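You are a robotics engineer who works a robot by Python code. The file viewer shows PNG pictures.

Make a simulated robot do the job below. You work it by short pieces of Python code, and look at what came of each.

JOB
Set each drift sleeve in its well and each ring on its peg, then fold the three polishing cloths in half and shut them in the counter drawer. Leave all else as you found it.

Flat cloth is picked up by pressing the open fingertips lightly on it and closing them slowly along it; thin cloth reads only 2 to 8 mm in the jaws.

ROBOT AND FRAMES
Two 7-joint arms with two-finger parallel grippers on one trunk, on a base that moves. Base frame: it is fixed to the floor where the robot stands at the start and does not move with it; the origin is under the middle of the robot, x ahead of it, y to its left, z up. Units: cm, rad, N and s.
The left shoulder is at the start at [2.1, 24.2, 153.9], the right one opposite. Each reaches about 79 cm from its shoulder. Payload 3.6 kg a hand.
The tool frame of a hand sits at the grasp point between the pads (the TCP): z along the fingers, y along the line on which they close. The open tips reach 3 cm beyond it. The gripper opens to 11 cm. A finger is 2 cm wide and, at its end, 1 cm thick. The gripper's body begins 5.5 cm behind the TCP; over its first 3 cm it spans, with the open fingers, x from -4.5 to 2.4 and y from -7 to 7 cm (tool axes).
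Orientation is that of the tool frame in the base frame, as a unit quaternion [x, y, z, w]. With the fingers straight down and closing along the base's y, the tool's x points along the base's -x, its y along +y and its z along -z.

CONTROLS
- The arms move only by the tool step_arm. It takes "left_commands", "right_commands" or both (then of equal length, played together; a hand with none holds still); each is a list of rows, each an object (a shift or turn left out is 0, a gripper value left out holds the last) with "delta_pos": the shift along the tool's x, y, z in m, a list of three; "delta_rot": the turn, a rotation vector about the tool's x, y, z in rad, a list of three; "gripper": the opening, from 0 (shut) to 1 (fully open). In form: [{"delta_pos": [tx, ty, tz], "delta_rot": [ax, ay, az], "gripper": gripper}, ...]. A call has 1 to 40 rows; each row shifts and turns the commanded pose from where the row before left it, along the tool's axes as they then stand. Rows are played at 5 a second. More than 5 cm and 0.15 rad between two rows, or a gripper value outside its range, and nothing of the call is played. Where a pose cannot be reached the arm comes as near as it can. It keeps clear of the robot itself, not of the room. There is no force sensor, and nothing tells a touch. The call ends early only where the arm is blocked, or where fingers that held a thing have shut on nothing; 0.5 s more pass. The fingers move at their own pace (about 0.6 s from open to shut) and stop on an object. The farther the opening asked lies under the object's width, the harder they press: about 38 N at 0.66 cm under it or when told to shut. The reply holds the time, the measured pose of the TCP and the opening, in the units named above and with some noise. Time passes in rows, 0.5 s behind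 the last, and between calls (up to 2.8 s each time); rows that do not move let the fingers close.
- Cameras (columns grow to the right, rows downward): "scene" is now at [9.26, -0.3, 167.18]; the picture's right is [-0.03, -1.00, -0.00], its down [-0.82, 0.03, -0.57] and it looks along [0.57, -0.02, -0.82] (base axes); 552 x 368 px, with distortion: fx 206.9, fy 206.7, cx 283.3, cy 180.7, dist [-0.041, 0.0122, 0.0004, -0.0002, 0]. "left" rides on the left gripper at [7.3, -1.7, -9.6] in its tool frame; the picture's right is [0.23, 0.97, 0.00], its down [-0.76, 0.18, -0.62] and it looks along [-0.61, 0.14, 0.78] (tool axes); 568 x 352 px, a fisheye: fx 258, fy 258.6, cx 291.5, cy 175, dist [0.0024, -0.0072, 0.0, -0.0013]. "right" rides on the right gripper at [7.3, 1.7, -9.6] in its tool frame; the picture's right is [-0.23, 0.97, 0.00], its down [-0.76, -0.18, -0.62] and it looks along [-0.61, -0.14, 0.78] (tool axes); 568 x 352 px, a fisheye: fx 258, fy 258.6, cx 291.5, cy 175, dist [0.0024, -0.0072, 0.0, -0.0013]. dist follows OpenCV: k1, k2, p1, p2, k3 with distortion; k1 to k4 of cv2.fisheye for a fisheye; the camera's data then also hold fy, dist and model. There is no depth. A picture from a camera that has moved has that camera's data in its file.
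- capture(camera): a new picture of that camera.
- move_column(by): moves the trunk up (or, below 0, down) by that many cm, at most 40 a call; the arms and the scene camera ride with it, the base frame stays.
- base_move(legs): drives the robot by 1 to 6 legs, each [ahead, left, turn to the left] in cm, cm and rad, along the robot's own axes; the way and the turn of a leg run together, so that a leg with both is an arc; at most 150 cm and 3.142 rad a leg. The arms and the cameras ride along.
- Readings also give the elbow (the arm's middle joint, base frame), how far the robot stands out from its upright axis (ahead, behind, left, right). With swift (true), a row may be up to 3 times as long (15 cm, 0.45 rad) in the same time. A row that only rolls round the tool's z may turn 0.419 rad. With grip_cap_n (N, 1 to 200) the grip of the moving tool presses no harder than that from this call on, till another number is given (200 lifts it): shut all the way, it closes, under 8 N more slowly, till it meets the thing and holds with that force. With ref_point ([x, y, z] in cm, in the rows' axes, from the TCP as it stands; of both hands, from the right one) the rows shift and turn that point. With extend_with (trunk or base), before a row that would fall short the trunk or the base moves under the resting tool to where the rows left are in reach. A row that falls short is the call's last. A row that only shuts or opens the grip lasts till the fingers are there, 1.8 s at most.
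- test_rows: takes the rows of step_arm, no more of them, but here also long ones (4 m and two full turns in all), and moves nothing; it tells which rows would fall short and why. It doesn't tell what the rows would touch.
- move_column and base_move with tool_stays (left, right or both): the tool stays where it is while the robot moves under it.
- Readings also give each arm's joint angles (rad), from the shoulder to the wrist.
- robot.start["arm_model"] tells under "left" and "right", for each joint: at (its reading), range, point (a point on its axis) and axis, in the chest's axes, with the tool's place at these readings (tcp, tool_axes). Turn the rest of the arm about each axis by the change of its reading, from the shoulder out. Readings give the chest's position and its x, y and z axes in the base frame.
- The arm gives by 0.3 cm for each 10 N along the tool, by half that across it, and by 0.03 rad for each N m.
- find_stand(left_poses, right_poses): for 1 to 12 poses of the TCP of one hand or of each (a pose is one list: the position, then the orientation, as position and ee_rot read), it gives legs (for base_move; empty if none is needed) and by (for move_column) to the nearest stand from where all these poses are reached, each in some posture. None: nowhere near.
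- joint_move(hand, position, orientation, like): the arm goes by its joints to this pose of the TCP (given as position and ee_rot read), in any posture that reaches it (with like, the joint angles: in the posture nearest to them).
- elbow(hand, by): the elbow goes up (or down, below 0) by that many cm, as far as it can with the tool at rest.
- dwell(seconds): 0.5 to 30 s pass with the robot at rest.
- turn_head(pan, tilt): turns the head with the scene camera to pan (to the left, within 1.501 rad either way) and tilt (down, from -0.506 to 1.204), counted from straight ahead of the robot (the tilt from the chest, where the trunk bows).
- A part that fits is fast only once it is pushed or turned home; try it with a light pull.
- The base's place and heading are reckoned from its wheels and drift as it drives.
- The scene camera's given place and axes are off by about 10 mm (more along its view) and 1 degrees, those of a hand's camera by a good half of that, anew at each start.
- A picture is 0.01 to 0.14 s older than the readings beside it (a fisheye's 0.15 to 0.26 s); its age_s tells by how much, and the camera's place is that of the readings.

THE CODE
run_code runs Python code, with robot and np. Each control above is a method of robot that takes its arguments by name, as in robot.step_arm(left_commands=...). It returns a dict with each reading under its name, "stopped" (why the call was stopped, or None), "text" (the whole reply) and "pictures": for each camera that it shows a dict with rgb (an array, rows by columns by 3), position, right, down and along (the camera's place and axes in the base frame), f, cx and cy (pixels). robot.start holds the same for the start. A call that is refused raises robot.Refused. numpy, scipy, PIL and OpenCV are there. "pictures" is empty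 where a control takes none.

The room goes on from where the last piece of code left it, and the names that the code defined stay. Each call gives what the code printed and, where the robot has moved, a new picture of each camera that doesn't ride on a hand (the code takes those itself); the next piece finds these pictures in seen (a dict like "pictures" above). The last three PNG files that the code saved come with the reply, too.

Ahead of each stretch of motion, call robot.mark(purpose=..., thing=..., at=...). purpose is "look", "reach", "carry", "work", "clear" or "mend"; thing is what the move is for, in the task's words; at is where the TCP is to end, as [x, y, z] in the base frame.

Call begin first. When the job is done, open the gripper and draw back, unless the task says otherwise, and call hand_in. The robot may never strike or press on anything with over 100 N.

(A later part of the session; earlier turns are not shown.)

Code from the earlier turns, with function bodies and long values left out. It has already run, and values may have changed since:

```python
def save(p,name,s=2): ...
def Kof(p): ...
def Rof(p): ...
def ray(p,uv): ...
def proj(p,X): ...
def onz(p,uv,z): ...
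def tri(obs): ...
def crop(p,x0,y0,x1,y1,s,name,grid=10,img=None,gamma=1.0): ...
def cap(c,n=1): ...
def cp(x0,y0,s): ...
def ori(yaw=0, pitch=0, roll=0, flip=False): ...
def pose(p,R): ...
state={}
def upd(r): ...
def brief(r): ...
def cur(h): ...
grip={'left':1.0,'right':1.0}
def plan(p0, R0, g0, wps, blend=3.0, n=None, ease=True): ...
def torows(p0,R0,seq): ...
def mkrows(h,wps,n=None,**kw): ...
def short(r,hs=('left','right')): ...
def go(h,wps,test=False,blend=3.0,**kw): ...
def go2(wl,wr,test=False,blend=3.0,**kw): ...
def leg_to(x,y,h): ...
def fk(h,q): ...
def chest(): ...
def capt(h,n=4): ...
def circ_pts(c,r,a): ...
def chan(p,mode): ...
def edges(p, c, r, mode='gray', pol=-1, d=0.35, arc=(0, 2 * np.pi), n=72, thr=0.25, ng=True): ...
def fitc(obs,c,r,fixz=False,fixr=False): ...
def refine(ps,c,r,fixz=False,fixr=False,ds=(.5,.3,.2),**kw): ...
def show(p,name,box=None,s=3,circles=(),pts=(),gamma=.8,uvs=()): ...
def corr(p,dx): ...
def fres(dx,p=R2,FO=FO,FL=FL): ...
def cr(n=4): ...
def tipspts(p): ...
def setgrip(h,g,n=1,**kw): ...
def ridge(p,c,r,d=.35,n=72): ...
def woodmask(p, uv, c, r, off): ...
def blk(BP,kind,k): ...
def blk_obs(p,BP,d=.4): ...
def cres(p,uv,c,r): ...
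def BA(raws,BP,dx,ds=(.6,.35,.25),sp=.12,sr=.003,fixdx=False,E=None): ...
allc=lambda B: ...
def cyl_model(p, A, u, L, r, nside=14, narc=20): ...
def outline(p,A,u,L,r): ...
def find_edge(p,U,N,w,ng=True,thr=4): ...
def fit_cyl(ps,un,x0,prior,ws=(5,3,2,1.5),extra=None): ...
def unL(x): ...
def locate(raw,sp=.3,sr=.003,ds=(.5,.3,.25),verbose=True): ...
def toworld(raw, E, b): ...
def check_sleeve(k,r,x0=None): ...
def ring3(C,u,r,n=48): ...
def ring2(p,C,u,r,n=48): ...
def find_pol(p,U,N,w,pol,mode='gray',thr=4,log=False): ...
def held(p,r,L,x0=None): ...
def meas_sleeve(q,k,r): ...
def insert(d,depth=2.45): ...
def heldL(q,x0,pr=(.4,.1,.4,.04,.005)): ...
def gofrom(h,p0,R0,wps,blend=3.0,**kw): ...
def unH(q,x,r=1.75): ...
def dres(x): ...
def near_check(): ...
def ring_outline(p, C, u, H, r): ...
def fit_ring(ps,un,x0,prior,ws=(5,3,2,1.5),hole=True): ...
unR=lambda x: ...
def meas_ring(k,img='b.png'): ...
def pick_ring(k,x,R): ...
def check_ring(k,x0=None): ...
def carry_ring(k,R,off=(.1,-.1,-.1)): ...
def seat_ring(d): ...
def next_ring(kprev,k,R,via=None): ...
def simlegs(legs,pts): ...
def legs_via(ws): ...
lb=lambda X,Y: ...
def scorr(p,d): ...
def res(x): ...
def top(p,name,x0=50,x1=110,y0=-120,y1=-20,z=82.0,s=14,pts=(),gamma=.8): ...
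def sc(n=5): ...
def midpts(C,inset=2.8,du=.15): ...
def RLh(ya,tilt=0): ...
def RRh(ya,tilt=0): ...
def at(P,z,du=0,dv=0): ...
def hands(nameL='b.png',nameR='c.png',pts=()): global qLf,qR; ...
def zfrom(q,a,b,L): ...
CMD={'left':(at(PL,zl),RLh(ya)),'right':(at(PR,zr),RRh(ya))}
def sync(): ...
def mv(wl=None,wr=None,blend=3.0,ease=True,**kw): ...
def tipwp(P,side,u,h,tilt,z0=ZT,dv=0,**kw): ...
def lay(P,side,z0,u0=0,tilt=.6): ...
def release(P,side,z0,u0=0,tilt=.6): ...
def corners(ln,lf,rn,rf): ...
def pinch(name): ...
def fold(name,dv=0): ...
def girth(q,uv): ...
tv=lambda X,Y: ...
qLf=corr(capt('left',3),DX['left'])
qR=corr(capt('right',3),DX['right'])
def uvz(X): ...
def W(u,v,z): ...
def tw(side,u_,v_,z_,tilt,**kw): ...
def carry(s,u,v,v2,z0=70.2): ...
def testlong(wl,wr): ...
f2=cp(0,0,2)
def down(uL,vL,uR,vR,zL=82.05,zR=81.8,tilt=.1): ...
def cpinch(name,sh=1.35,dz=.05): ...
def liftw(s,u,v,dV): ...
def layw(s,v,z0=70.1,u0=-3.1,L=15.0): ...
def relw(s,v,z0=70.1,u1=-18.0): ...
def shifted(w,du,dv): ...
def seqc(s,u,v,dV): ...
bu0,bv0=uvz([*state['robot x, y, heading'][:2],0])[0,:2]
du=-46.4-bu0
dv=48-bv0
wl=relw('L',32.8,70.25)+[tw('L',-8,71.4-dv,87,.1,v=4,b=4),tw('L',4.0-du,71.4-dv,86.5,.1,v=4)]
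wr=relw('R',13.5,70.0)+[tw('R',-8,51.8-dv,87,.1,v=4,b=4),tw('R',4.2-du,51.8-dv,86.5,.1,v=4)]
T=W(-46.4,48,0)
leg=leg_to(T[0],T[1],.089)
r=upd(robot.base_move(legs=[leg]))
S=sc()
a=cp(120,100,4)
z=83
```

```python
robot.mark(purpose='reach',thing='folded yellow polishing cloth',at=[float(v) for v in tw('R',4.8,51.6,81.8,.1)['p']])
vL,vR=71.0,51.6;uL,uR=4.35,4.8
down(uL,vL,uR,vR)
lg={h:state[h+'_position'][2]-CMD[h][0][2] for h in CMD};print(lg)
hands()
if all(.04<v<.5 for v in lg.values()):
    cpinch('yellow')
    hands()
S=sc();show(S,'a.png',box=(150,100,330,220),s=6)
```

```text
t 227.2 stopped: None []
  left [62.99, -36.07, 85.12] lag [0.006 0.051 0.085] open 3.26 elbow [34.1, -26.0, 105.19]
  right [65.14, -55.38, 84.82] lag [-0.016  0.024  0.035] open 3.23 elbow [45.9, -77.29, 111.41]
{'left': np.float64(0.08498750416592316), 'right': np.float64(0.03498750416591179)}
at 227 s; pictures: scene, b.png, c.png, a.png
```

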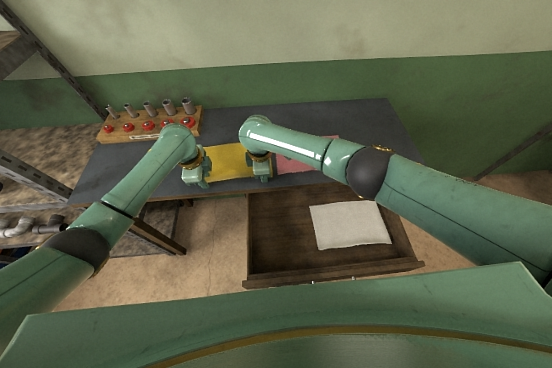

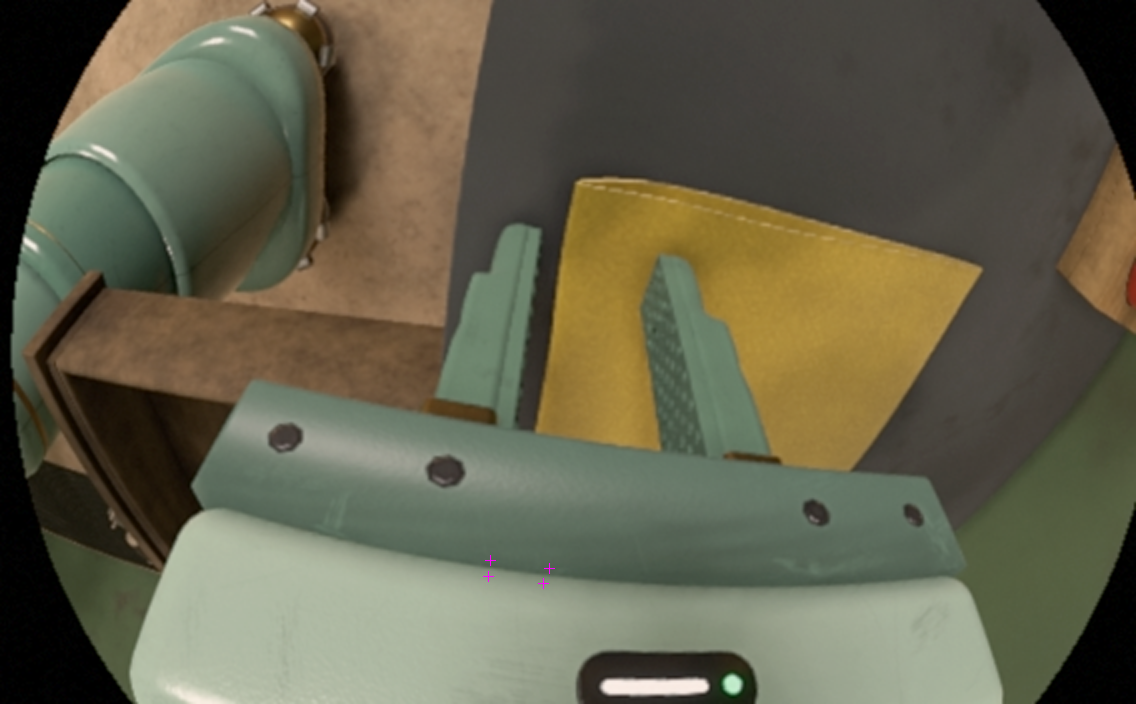

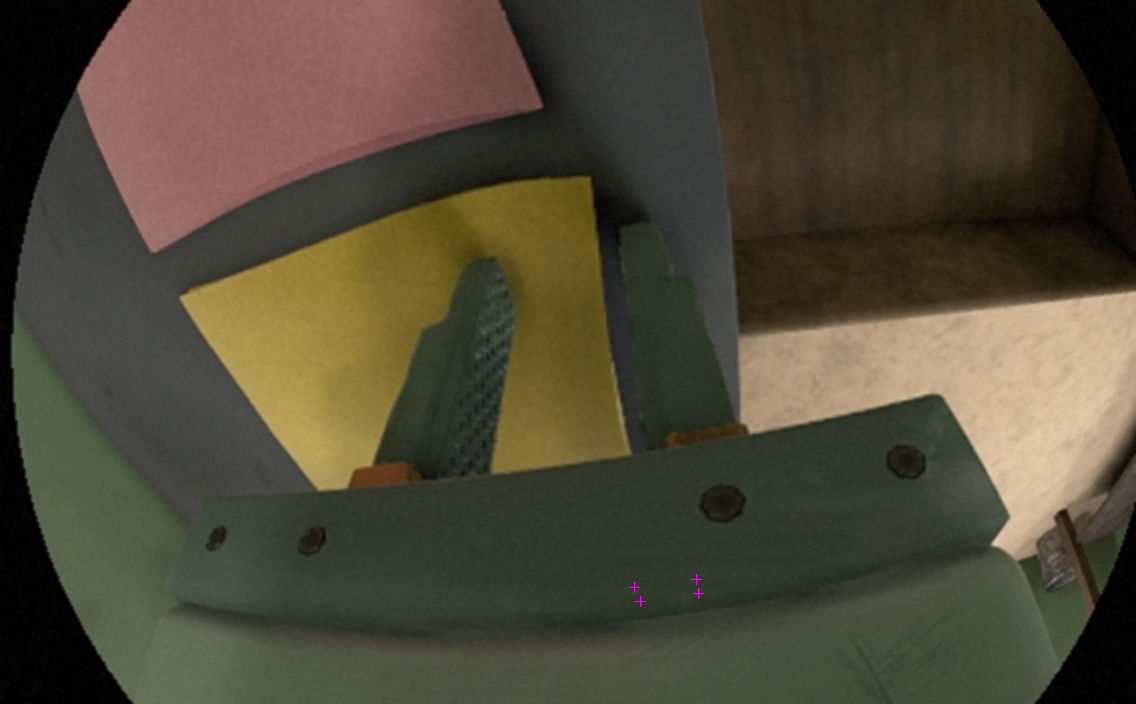

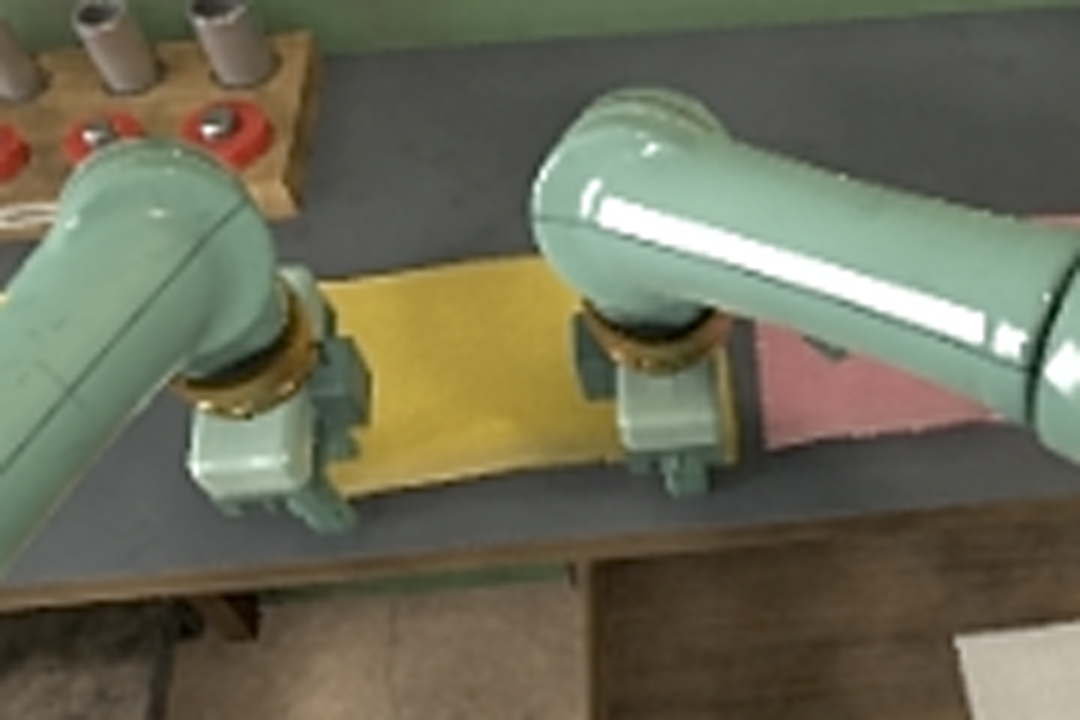

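```python
cpinch('yellow',dz=.02)
hands()
```

```text
t 229.4 stopped: None []
  left [64.4, -35.99, 85.07] lag [0.072 0.011 0.015] open 0.22 elbow [35.18, -26.7, 105.6]
  right [66.52, -55.3, 84.79] lag [ 0.019 -0.016 -0.015] open 0.22 elbow [45.9, -75.89, 112.3]
at 229 s; pictures: scene, b.png, c.png
```

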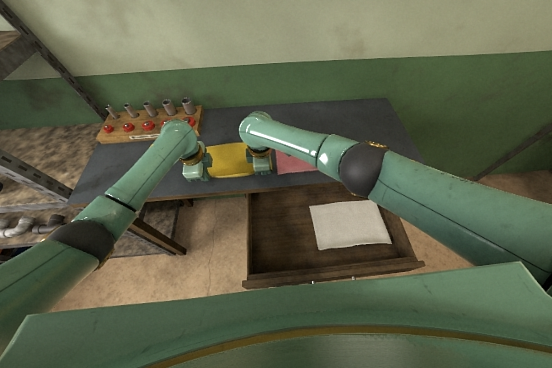

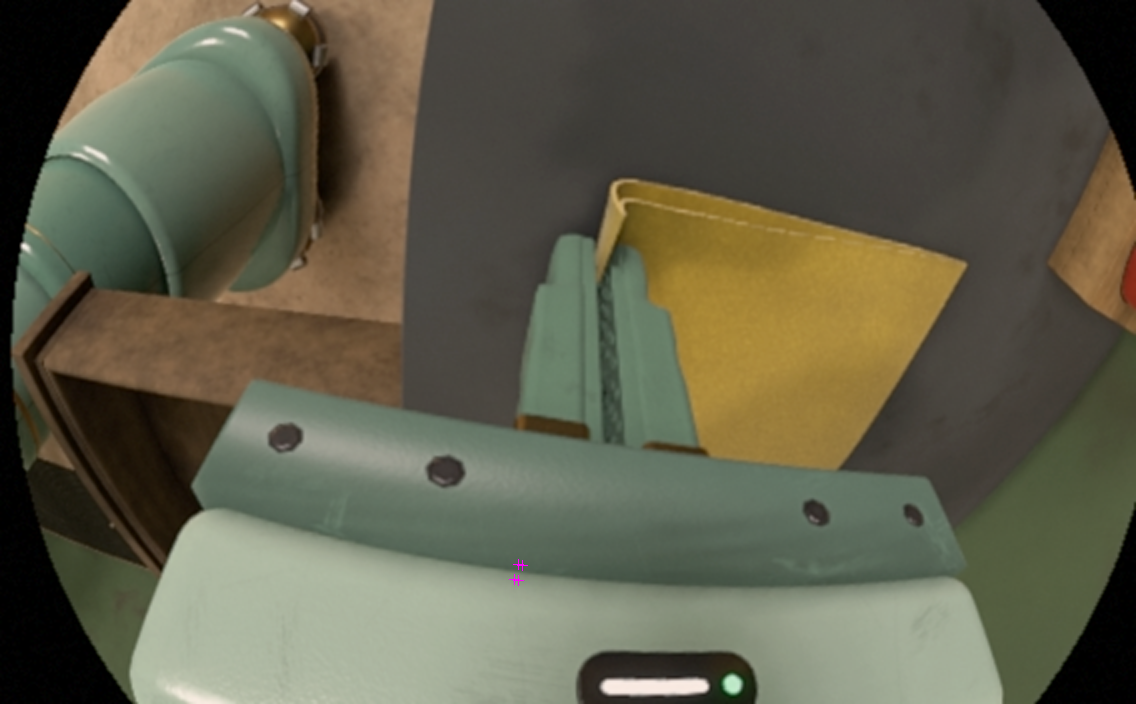

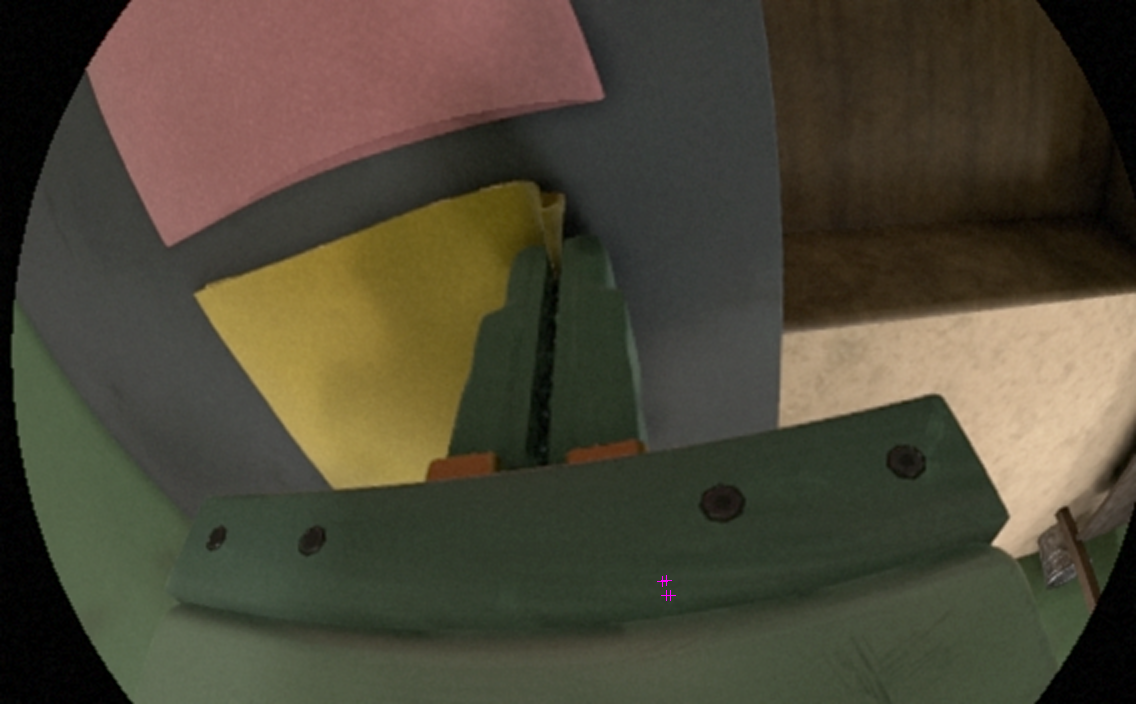

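```python
dV=-18.3
def liftw(s,u,v,dV,ze=94.5): return [tw(s,u-.8,v,90,.1,v=2.4,b=3),tw(s,u-4,v,97,.1,v=2.6,b=3),tw(s,-3.1,v+dV*.2,97.5,.1,v=2.8,b=3),tw(s,-3.3,v+dV,ze,.1,v=3)]
wl,wr=liftw('L',uL+1.35,vL,dV),liftw('R',uR+1.35,vR,dV)
testlong(wl+layw('L',vL+dV)+relw('L',vL+dV),wr+layw('R',vR+dV)+relw('R',vR+dV))
robot.mark(purpose='carry',thing='folded yellow polishing cloth',at=[float(v) for v in layw('R',vR+dV,70.8)[-1]['p']])
mv(wl,wr)
S=sc();show(S,'a.png',box=(180,100,440,310),s=4)
hands()
```

```text
every row is in reach
t 233.0 stopped: None []
  left [57.01, -55.02, 97.48] lag [ 0.019  0.009 -0.005] open 0.22 elbow [39.9, -32.1, 107.69]
  right [58.73, -74.35, 97.41] lag [ 0.015  0.002 -0.075] open 0.22 elbow [44.81, -100.68, 113.48]
at 234 s; pictures: scene, a.png, b.png, c.png
```

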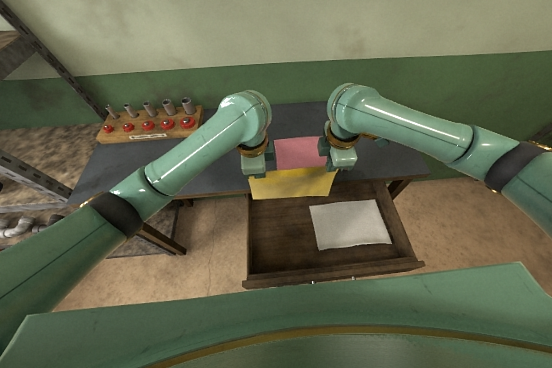

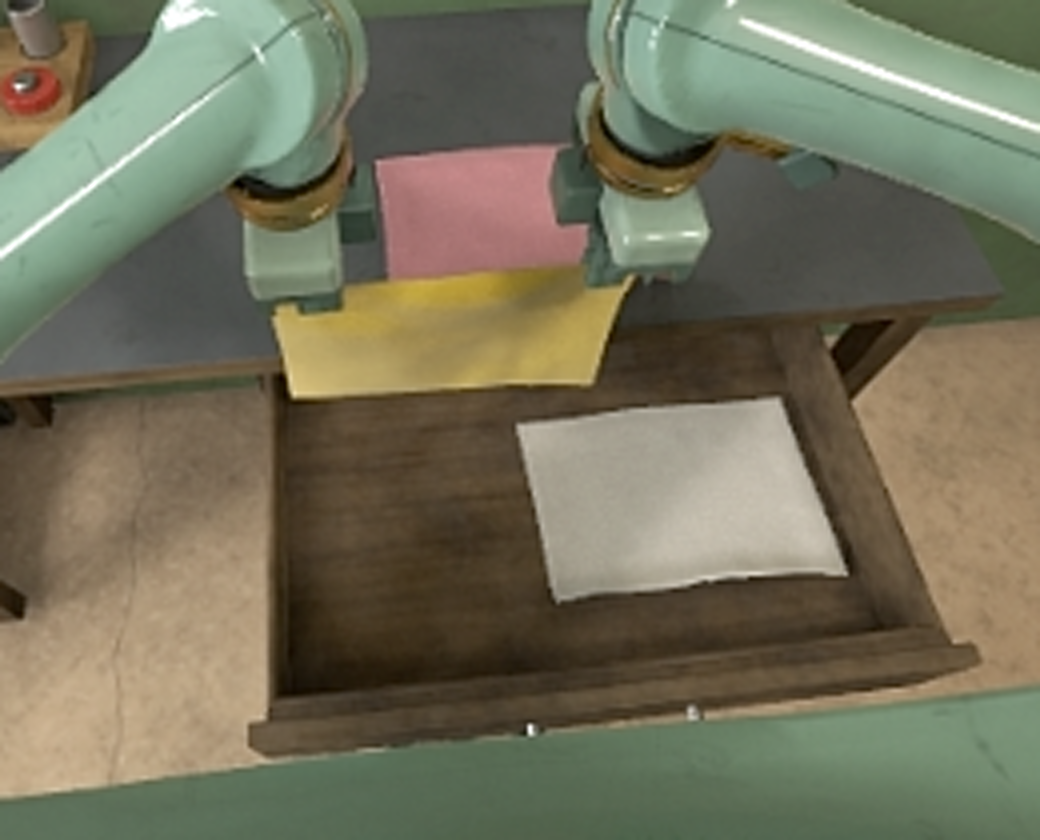

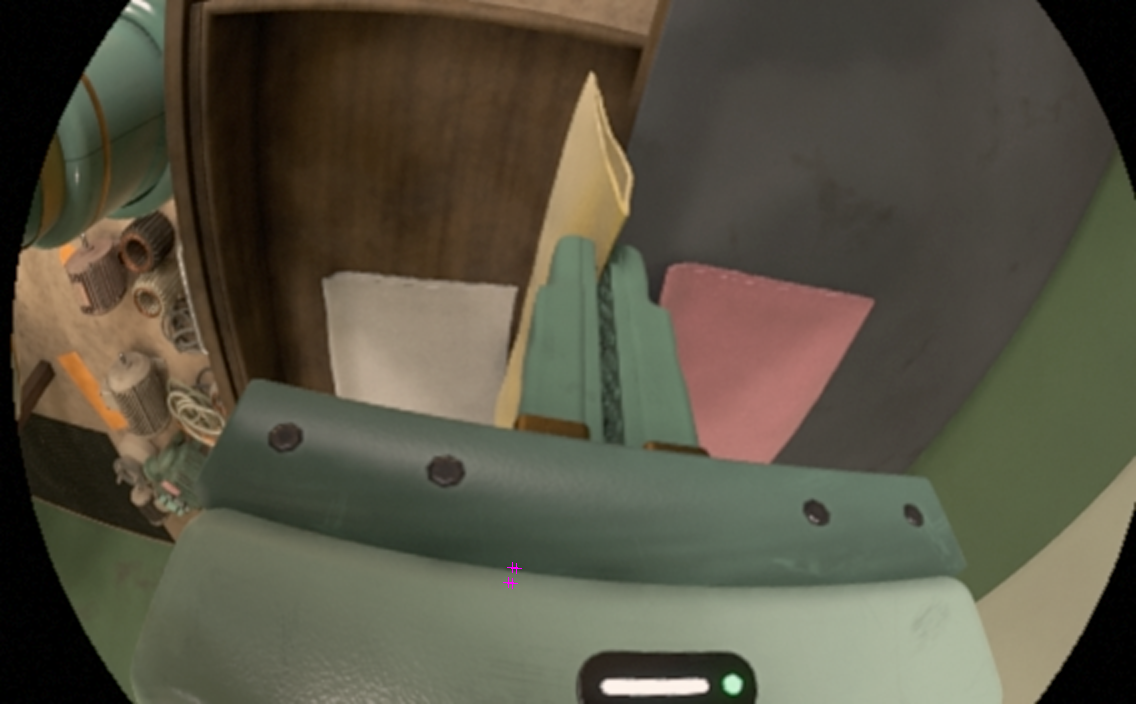

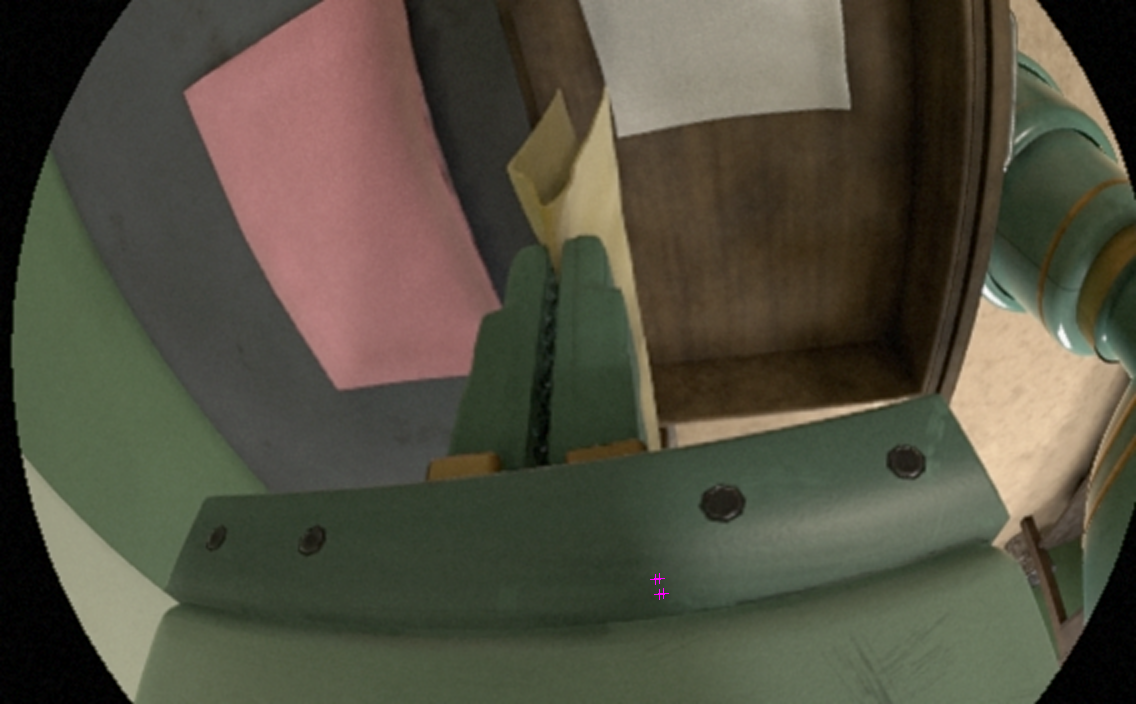

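```python
a=cp(180,100,4)
for s_,q,r_ in(((293,398),qLf,(591,72)),((594,385),qR,(605,88))):
    X,e=tri([(S,a(*s_)),(q,f2(*r_))]);print(uvz(X),e)
Xl=uvz(tri([(S,a(293,398)),(qLf,f2(591,72))])[0])[0]
assert Xl[1]<56.8
mv(layw('L',vL+dV,70.25,u0=-3.0),layw('R',vR+dV,70.7,u0=-3.0))
S=sc();show(S,'a.png',box=(180,100,440,310),s=4)
hands()
```

```text
[[-2.32 55.97 78.86]] [0.17, 0.17]
[[-3.87 30.98 79.84]] [0.23, 0.23]
t 237.7 stopped: None []
  left [42.41, -56.33, 74.71] lag [ 0.082  0.007 -0.011] open 0.22 elbow [26.61, -31.41, 99.49]
  right [44.14, -75.62, 75.13] lag [ 0.088  0.04  -0.041] open 0.22 elbow [32.81, -101.69, 103.7]
at 238 s; pictures: scene, a.png, b.png, c.png
```

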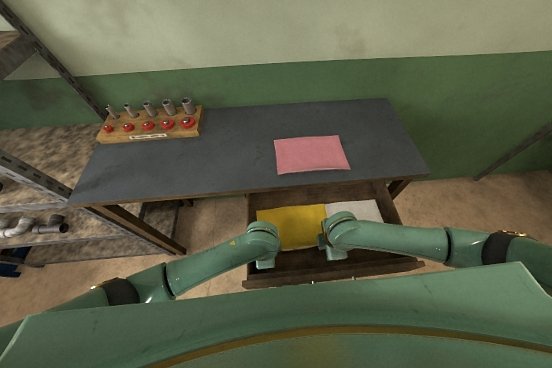

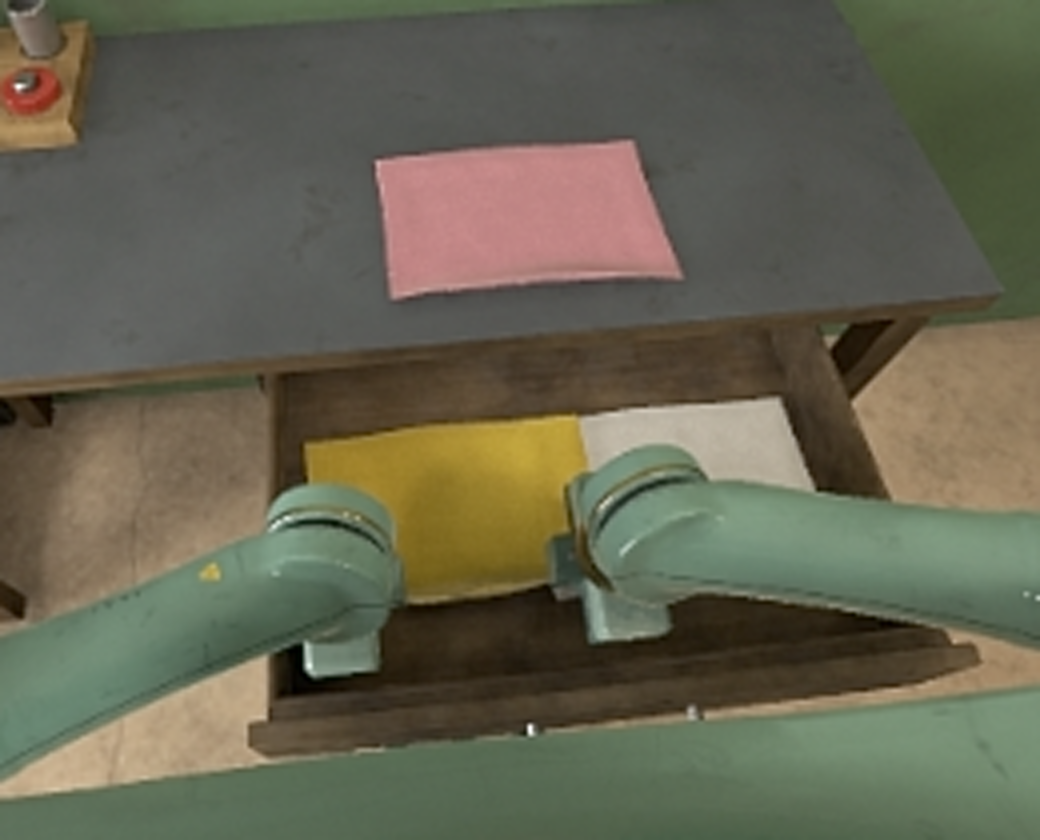

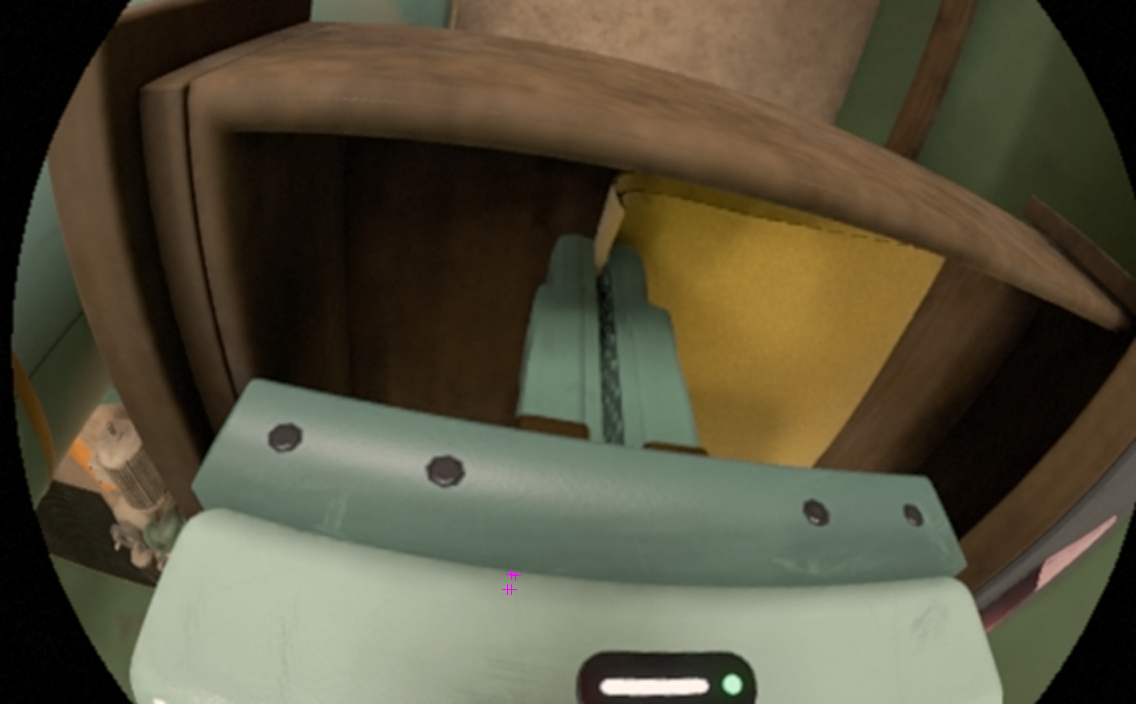

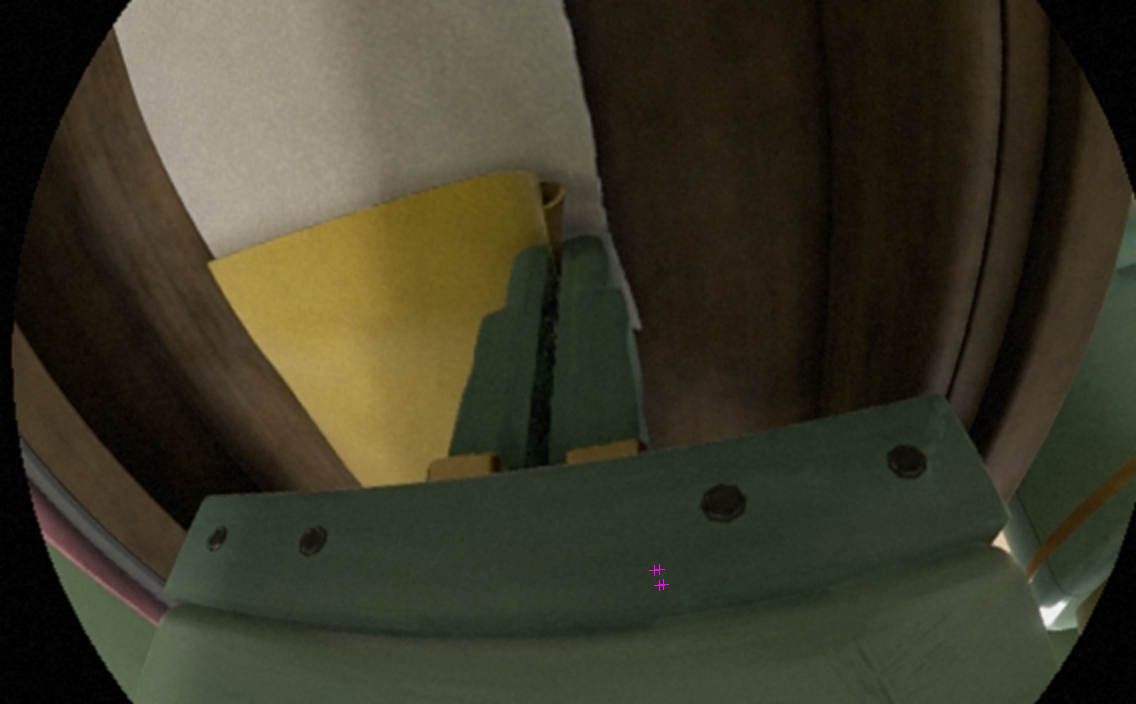

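```python
C=uvz(onz(S,[a(392,299),a(684,279)],83.1));print(C)
vLp,vRp=46.9-2.7,C[1,1]+2.8
wl=relw('L',vL+dV,70.25,-17.9)+[tw('L',-8,vLp+3,86.5,.1,v=4,b=4),tw('L',5.0,vLp,85.5,.1,v=3.6)]
wr=relw('R',vR+dV,70.7,-17.9)+[tw('R',-8,vRp+3,86.5,.1,v=4,b=4),tw('R',4.8,vRp,85.5,.1,v=3.6)]
def rest(s,u,v,dV): return [tw(s,u,v,82,.1),tw(s,u+1.4,v,82,.1)]+liftw(s,u+1.4,v,dV)+layw(s,v+dV,71)+relw(s,v+dV,71)
testlong(wl+rest('L',5.2,vLp,0),wr+rest('R',5.0,vRp,0))
go2(wl,wr,test=True)
```

```text
[[ 4.02 46.87 83.1 ]
 [ 3.53 21.94 83.1 ]]
every row is in reach
15 every row is in reach
at 238 s; pictures: scene
```

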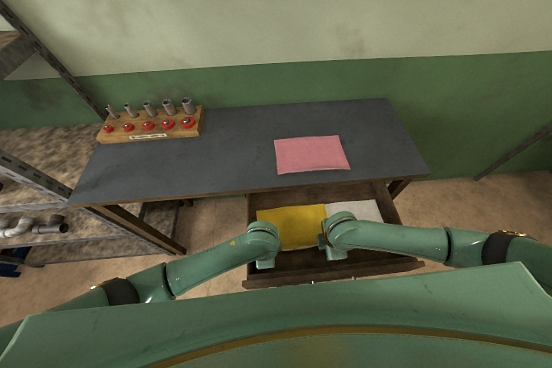

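```python
robot.mark(purpose='reach',thing='folded pink polishing cloth',at=[float(v) for v in wr[-1]['p']])
mv(wl,wr)
S=sc();show(S,'a.png',box=(180,100,440,310),s=4)
hands()
```

```text
t 241.4 stopped: None []
  left [66.13, -62.75, 88.6] lag [0.117 0.007 0.115] open 3.2 elbow [41.88, -44.7, 110.32]
  right [67.59, -82.16, 88.54] lag [ 0.046 -0.002  0.055] open 3.23 elbow [43.09, -100.31, 110.71]
at 241 s; pictures: scene, a.png, b.png, c.png
```

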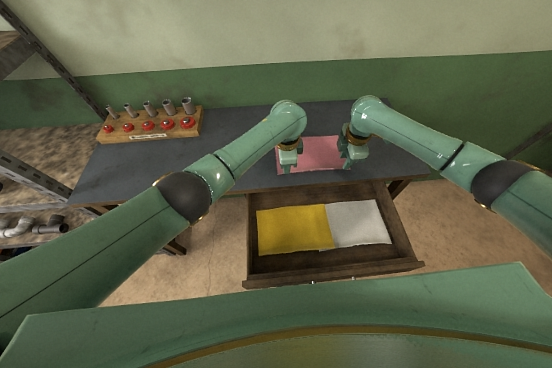

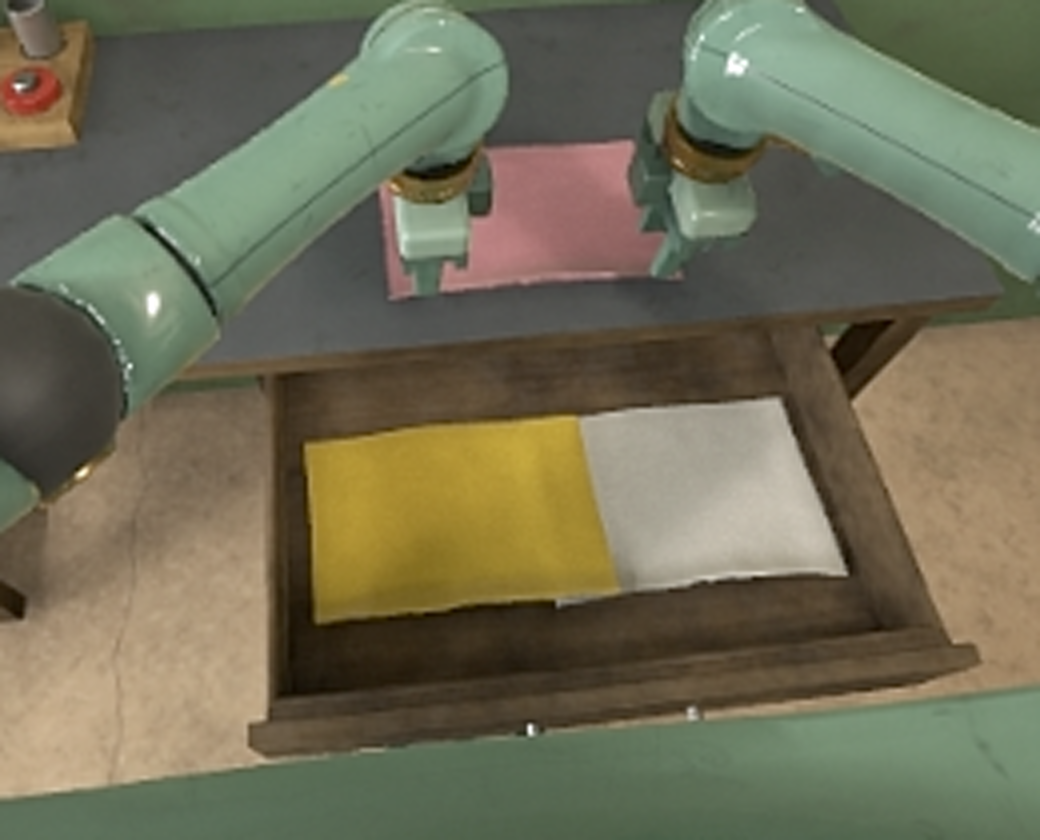

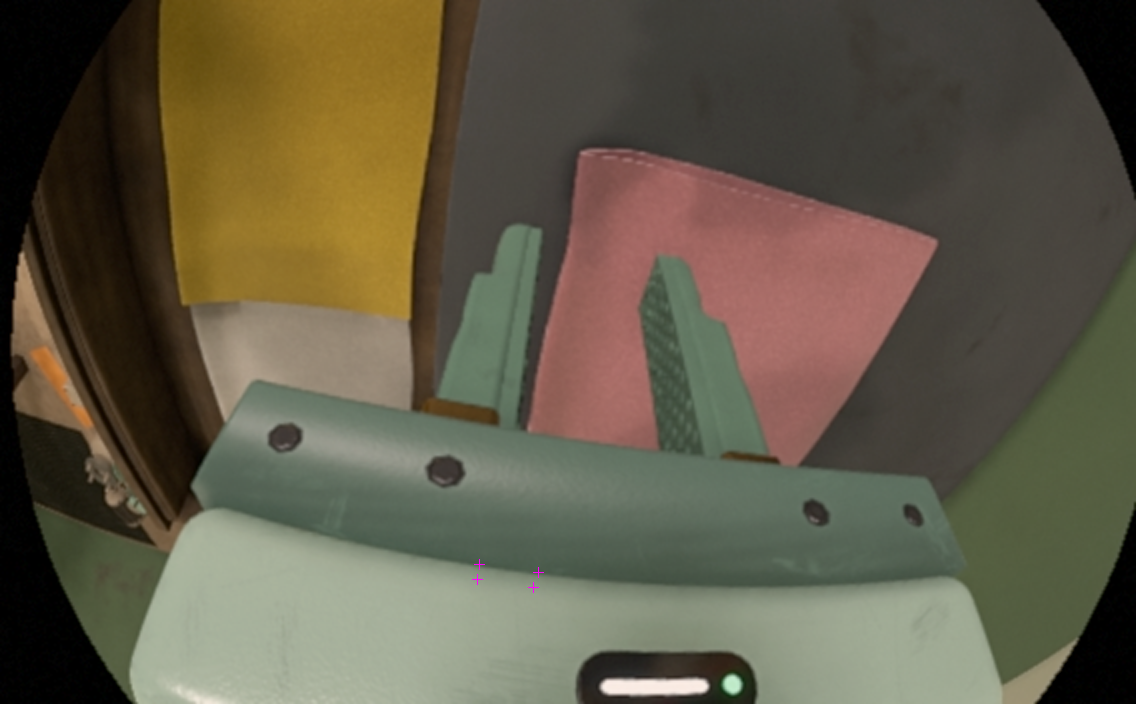

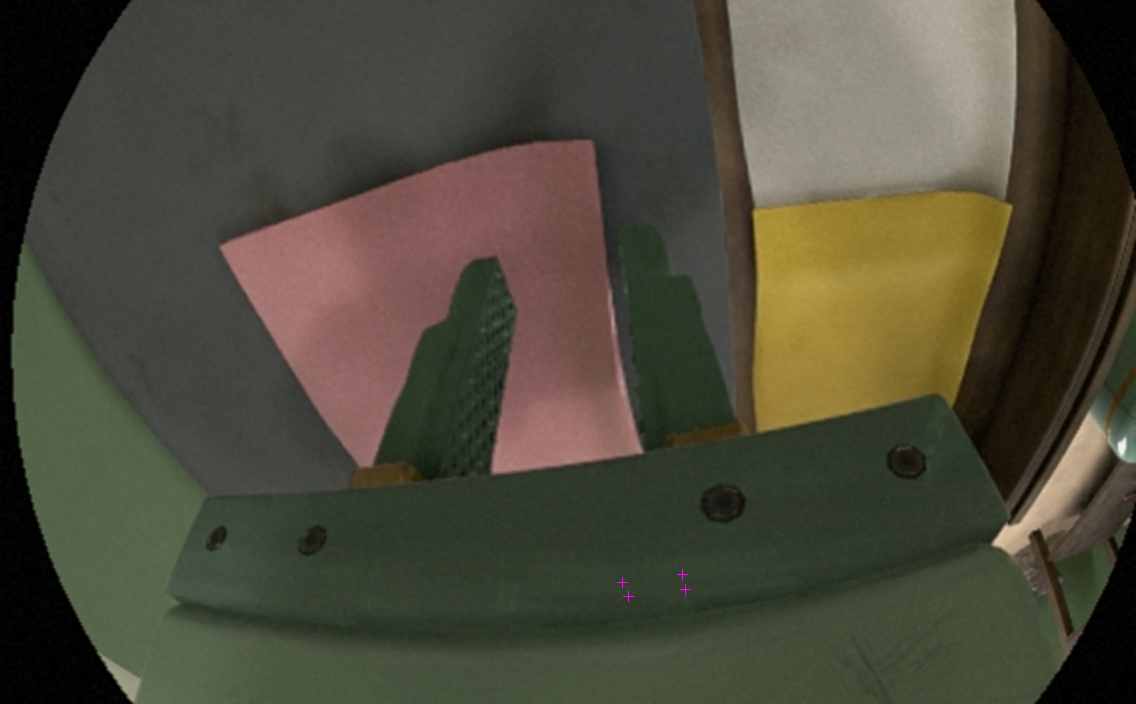

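```python
z=83.1
cl=uvz(onz(qLf,[f2(579,152),f2(572,220),f2(566,260)],z));cr=uvz(onz(qR,[f2(594,141),f2(601,200),f2(607,260)],z));print(cl,cr)
print(uvz(onz(qLf,[f2(938,241)],82.3)),uvz(onz(qR,[f2(220,245)],82.3)))
vL=cl[0,1]-2.75;vR=cr[0,1]+2.8
uL=np.interp(-vL,-cl[:,1],cl[:,0])+1.05;uR=np.interp(vR,cr[:,1],cr[:,0])+1.05;print(uL,vL,uR,vR)
robot.mark(purpose='reach',thing='folded pink polishing cloth',at=[float(v) for v in tw('R',uR,vR,81.8,.1)['p']])
down(uL,vL,uR,vR,zL=82.0,zR=81.72)
hands()
```

```text
[[ 4.32 46.82 83.1 ]
 [ 4.6  44.52 83.1 ]
 [ 4.71 43.02 83.1 ]] [[ 3.72 21.99 83.1 ]
 [ 3.93 23.84 83.1 ]
 [ 4.19 25.92 83.1 ]]
[[20.67 47.03 82.3 ]] [[20.5  21.96 82.3 ]]
5.683 44.07 5.09875 24.79
t 242.7 stopped: None []
  left [66.8, -62.84, 85.14] lag [ 0.095 -0.014  0.155] open 3.17 elbow [41.99, -46.7, 111.31]
  right [67.89, -82.05, 84.93] lag [0.053 0.032 0.225] open 3.23 elbow [42.91, -98.79, 109.51]
at 243 s; pictures: scene, b.png, c.png
```

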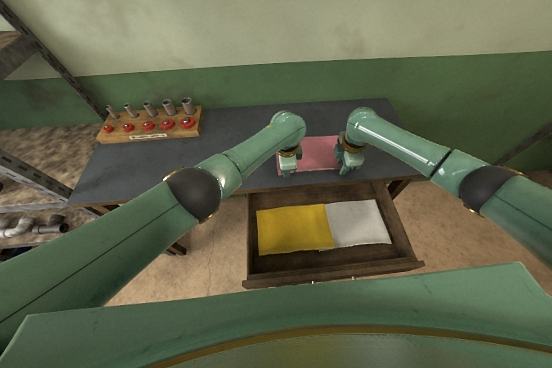

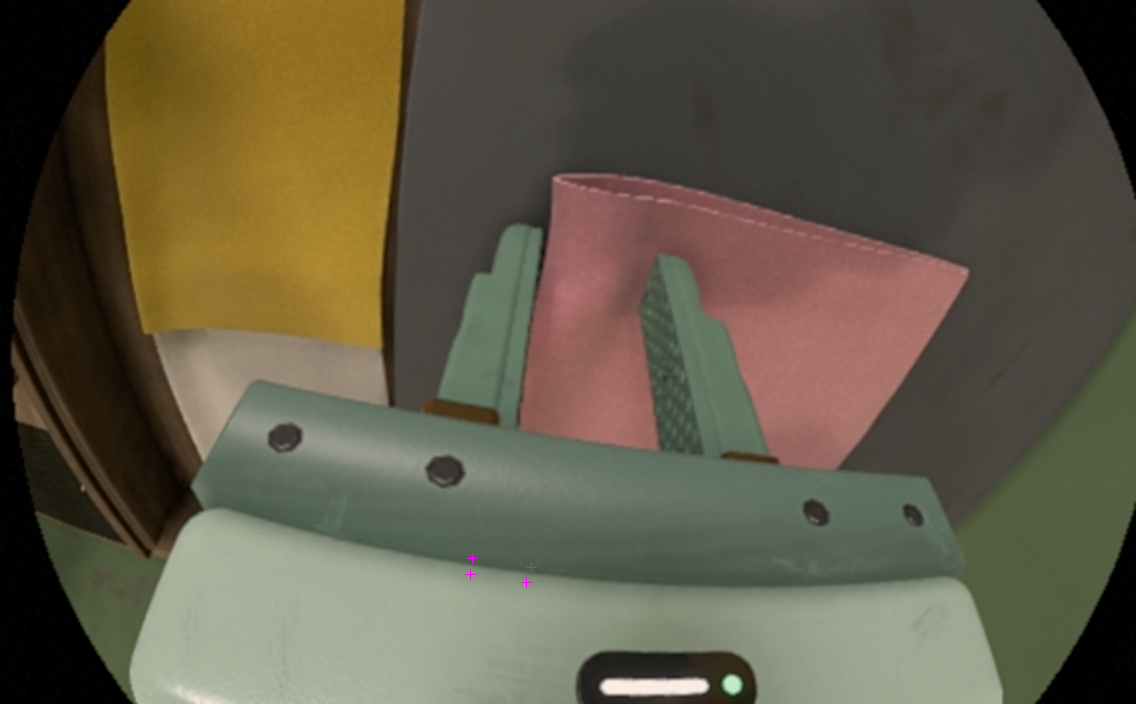

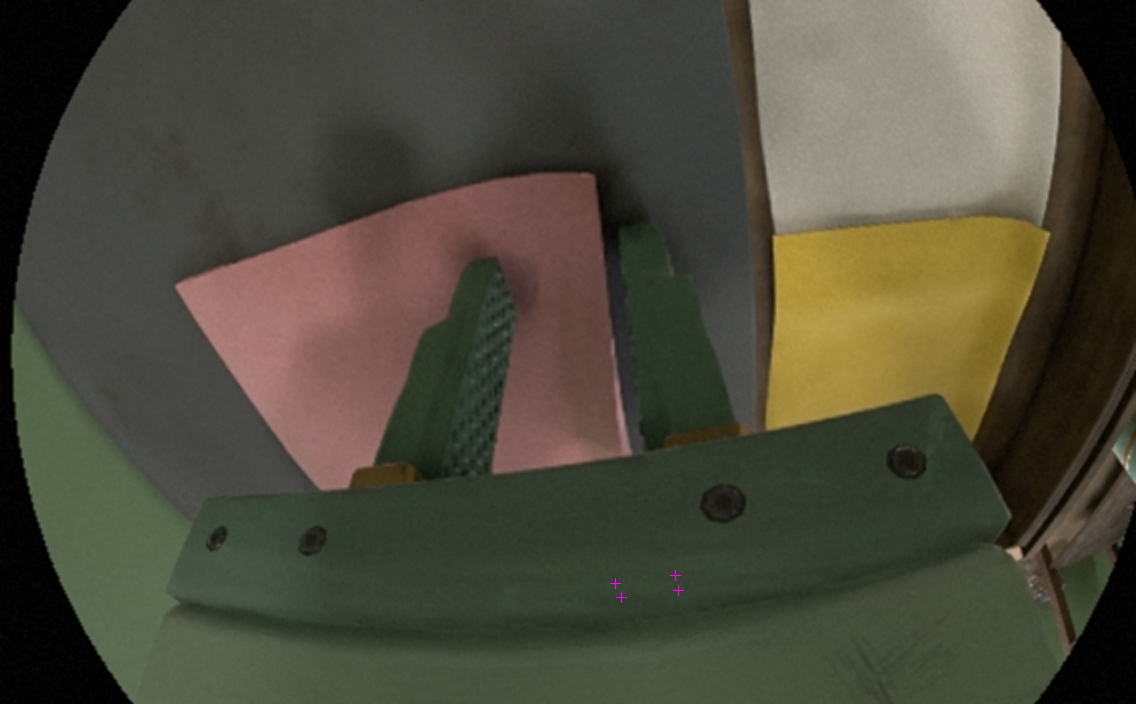

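```python
cpinch('pink',sh=1.25,dz=.04)
hands()
```

```text
t 244.9 stopped: stopped in row 5 (left hand): the held thing left the tool; the commanded pose is now the measured one ['stopped in row 5 (left hand): the held thing left the tool; the commanded pose is now the measured one']
  left [68.01, -63.01, 85.28] lag [ 0.06  -0.295  0.255] open 0.54 elbow [42.7, -48.9, 113.61]
  right [69.04, -81.92, 84.87] lag [-0.042  0.05   0.125] open 0.38 elbow [43.61, -97.79, 109.6]
at 245 s; pictures: scene, b.png, c.png
```

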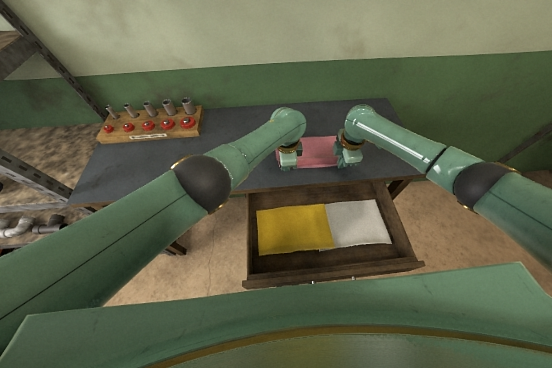

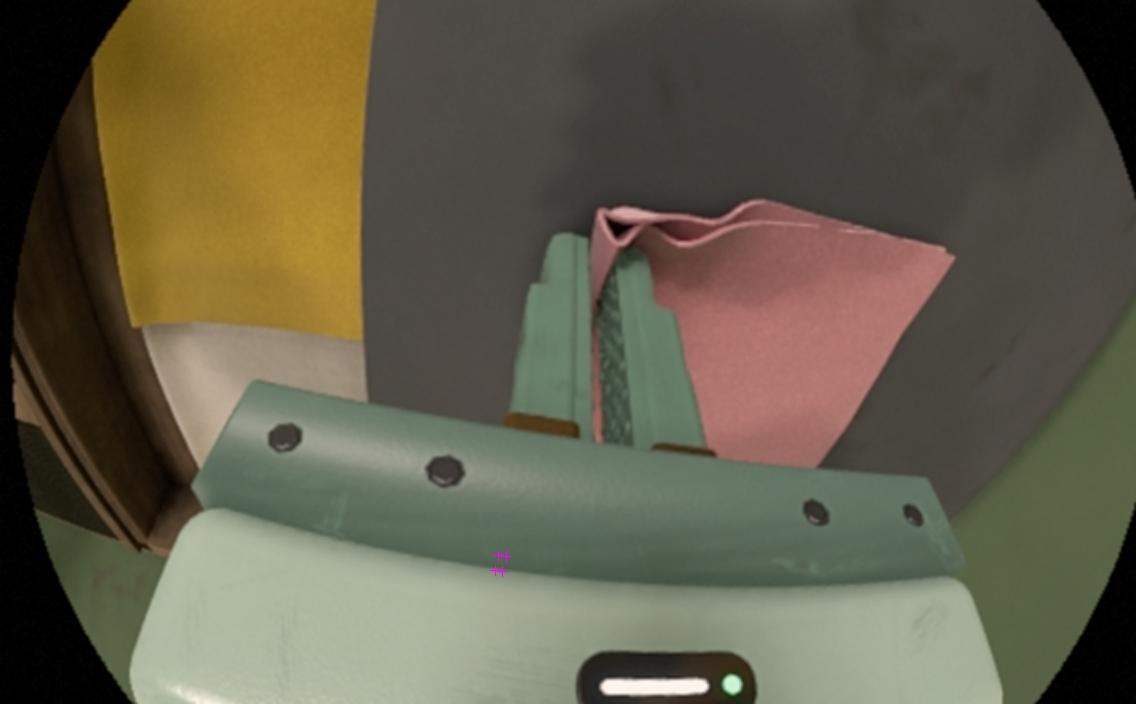

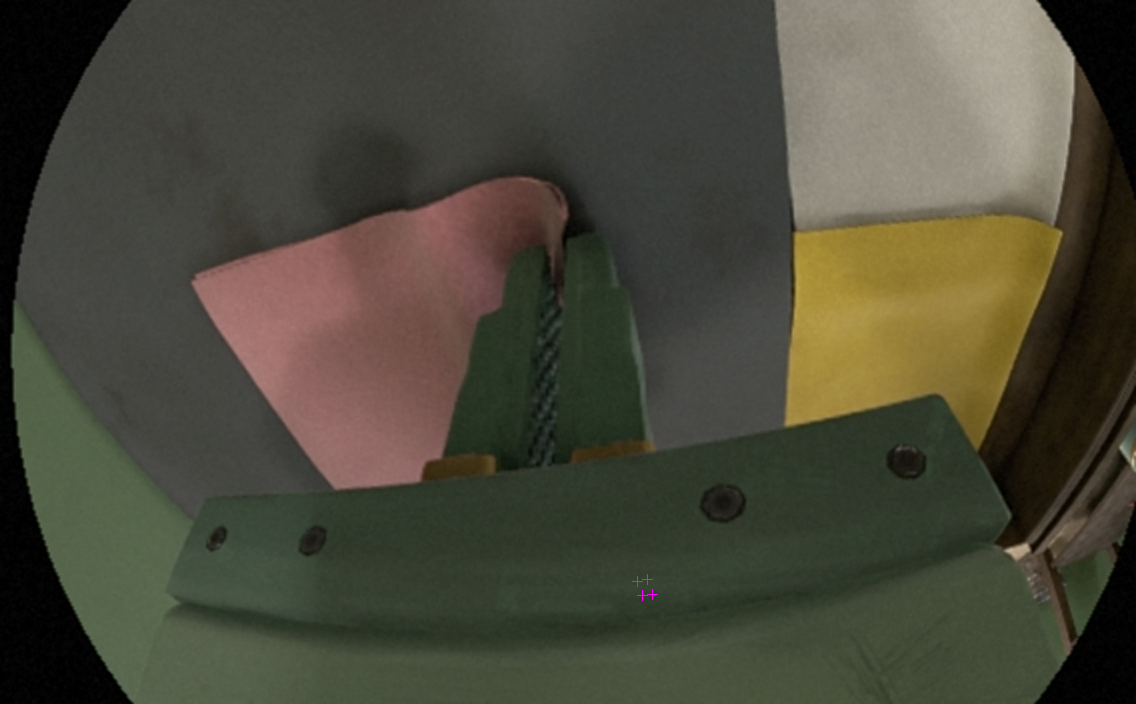

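```python
r=upd(robot.step_arm(left_commands=[{'gripper':0.0}],right_commands=[{'gripper':0.0}]));grip['left']=grip['right']=0
print(r['text']);sync()
S=sc();show(S,'a.png',box=(240,100,400,200),s=7)
hands()
crop(qLf,250,70,500,230,5,'b.png');crop(qR,80,60,330,240,5,'c.png',gamma=.7)
```

```text
clock: 250.1
left_position: [68.01, -63.01, 85.27]
left_ee_rot: [0.676, 0.735, 0.032, 0.037]
left_opening: 0.29
left_joint angles: [1.038, -0.34, -0.981, 0.407, 1.005, -1.468, -0.44]
left_elbow: [42.7, -48.9, 113.61]
right_position: [69.05, -81.94, 84.88]
right_ee_rot: [0.737, -0.674, 0.033, -0.037]
right_opening: 0.38
right_joint angles: [0.862, 0.517, -1.037, 1.239, 1.344, -1.604, -0.503]
right_elbow: [43.6, -97.9, 109.62]
left joints allow a turn about the tool's z of: [2.618, -3.491]
right joints allow a turn about the tool's z of: [4.189, -2.443]
trunk travel left (down, up): [-40.0, 36.3]
robot x, y, heading: [14.51, -62.43, 0.083]
stands out: [58.0, 32.0, 31.0, 45.0]
chest position: [17.31, -62.53, 128.7]
chest axes: [[0.9938, 0.084, -0.0725], [-0.0842, 0.9964, 0.0001], [0.0722, 0.006, 0.9974]]
head pan, tilt: [-0.101, 1.002]
at 250 s; pictures: scene, a.png, b.png, c.png
```

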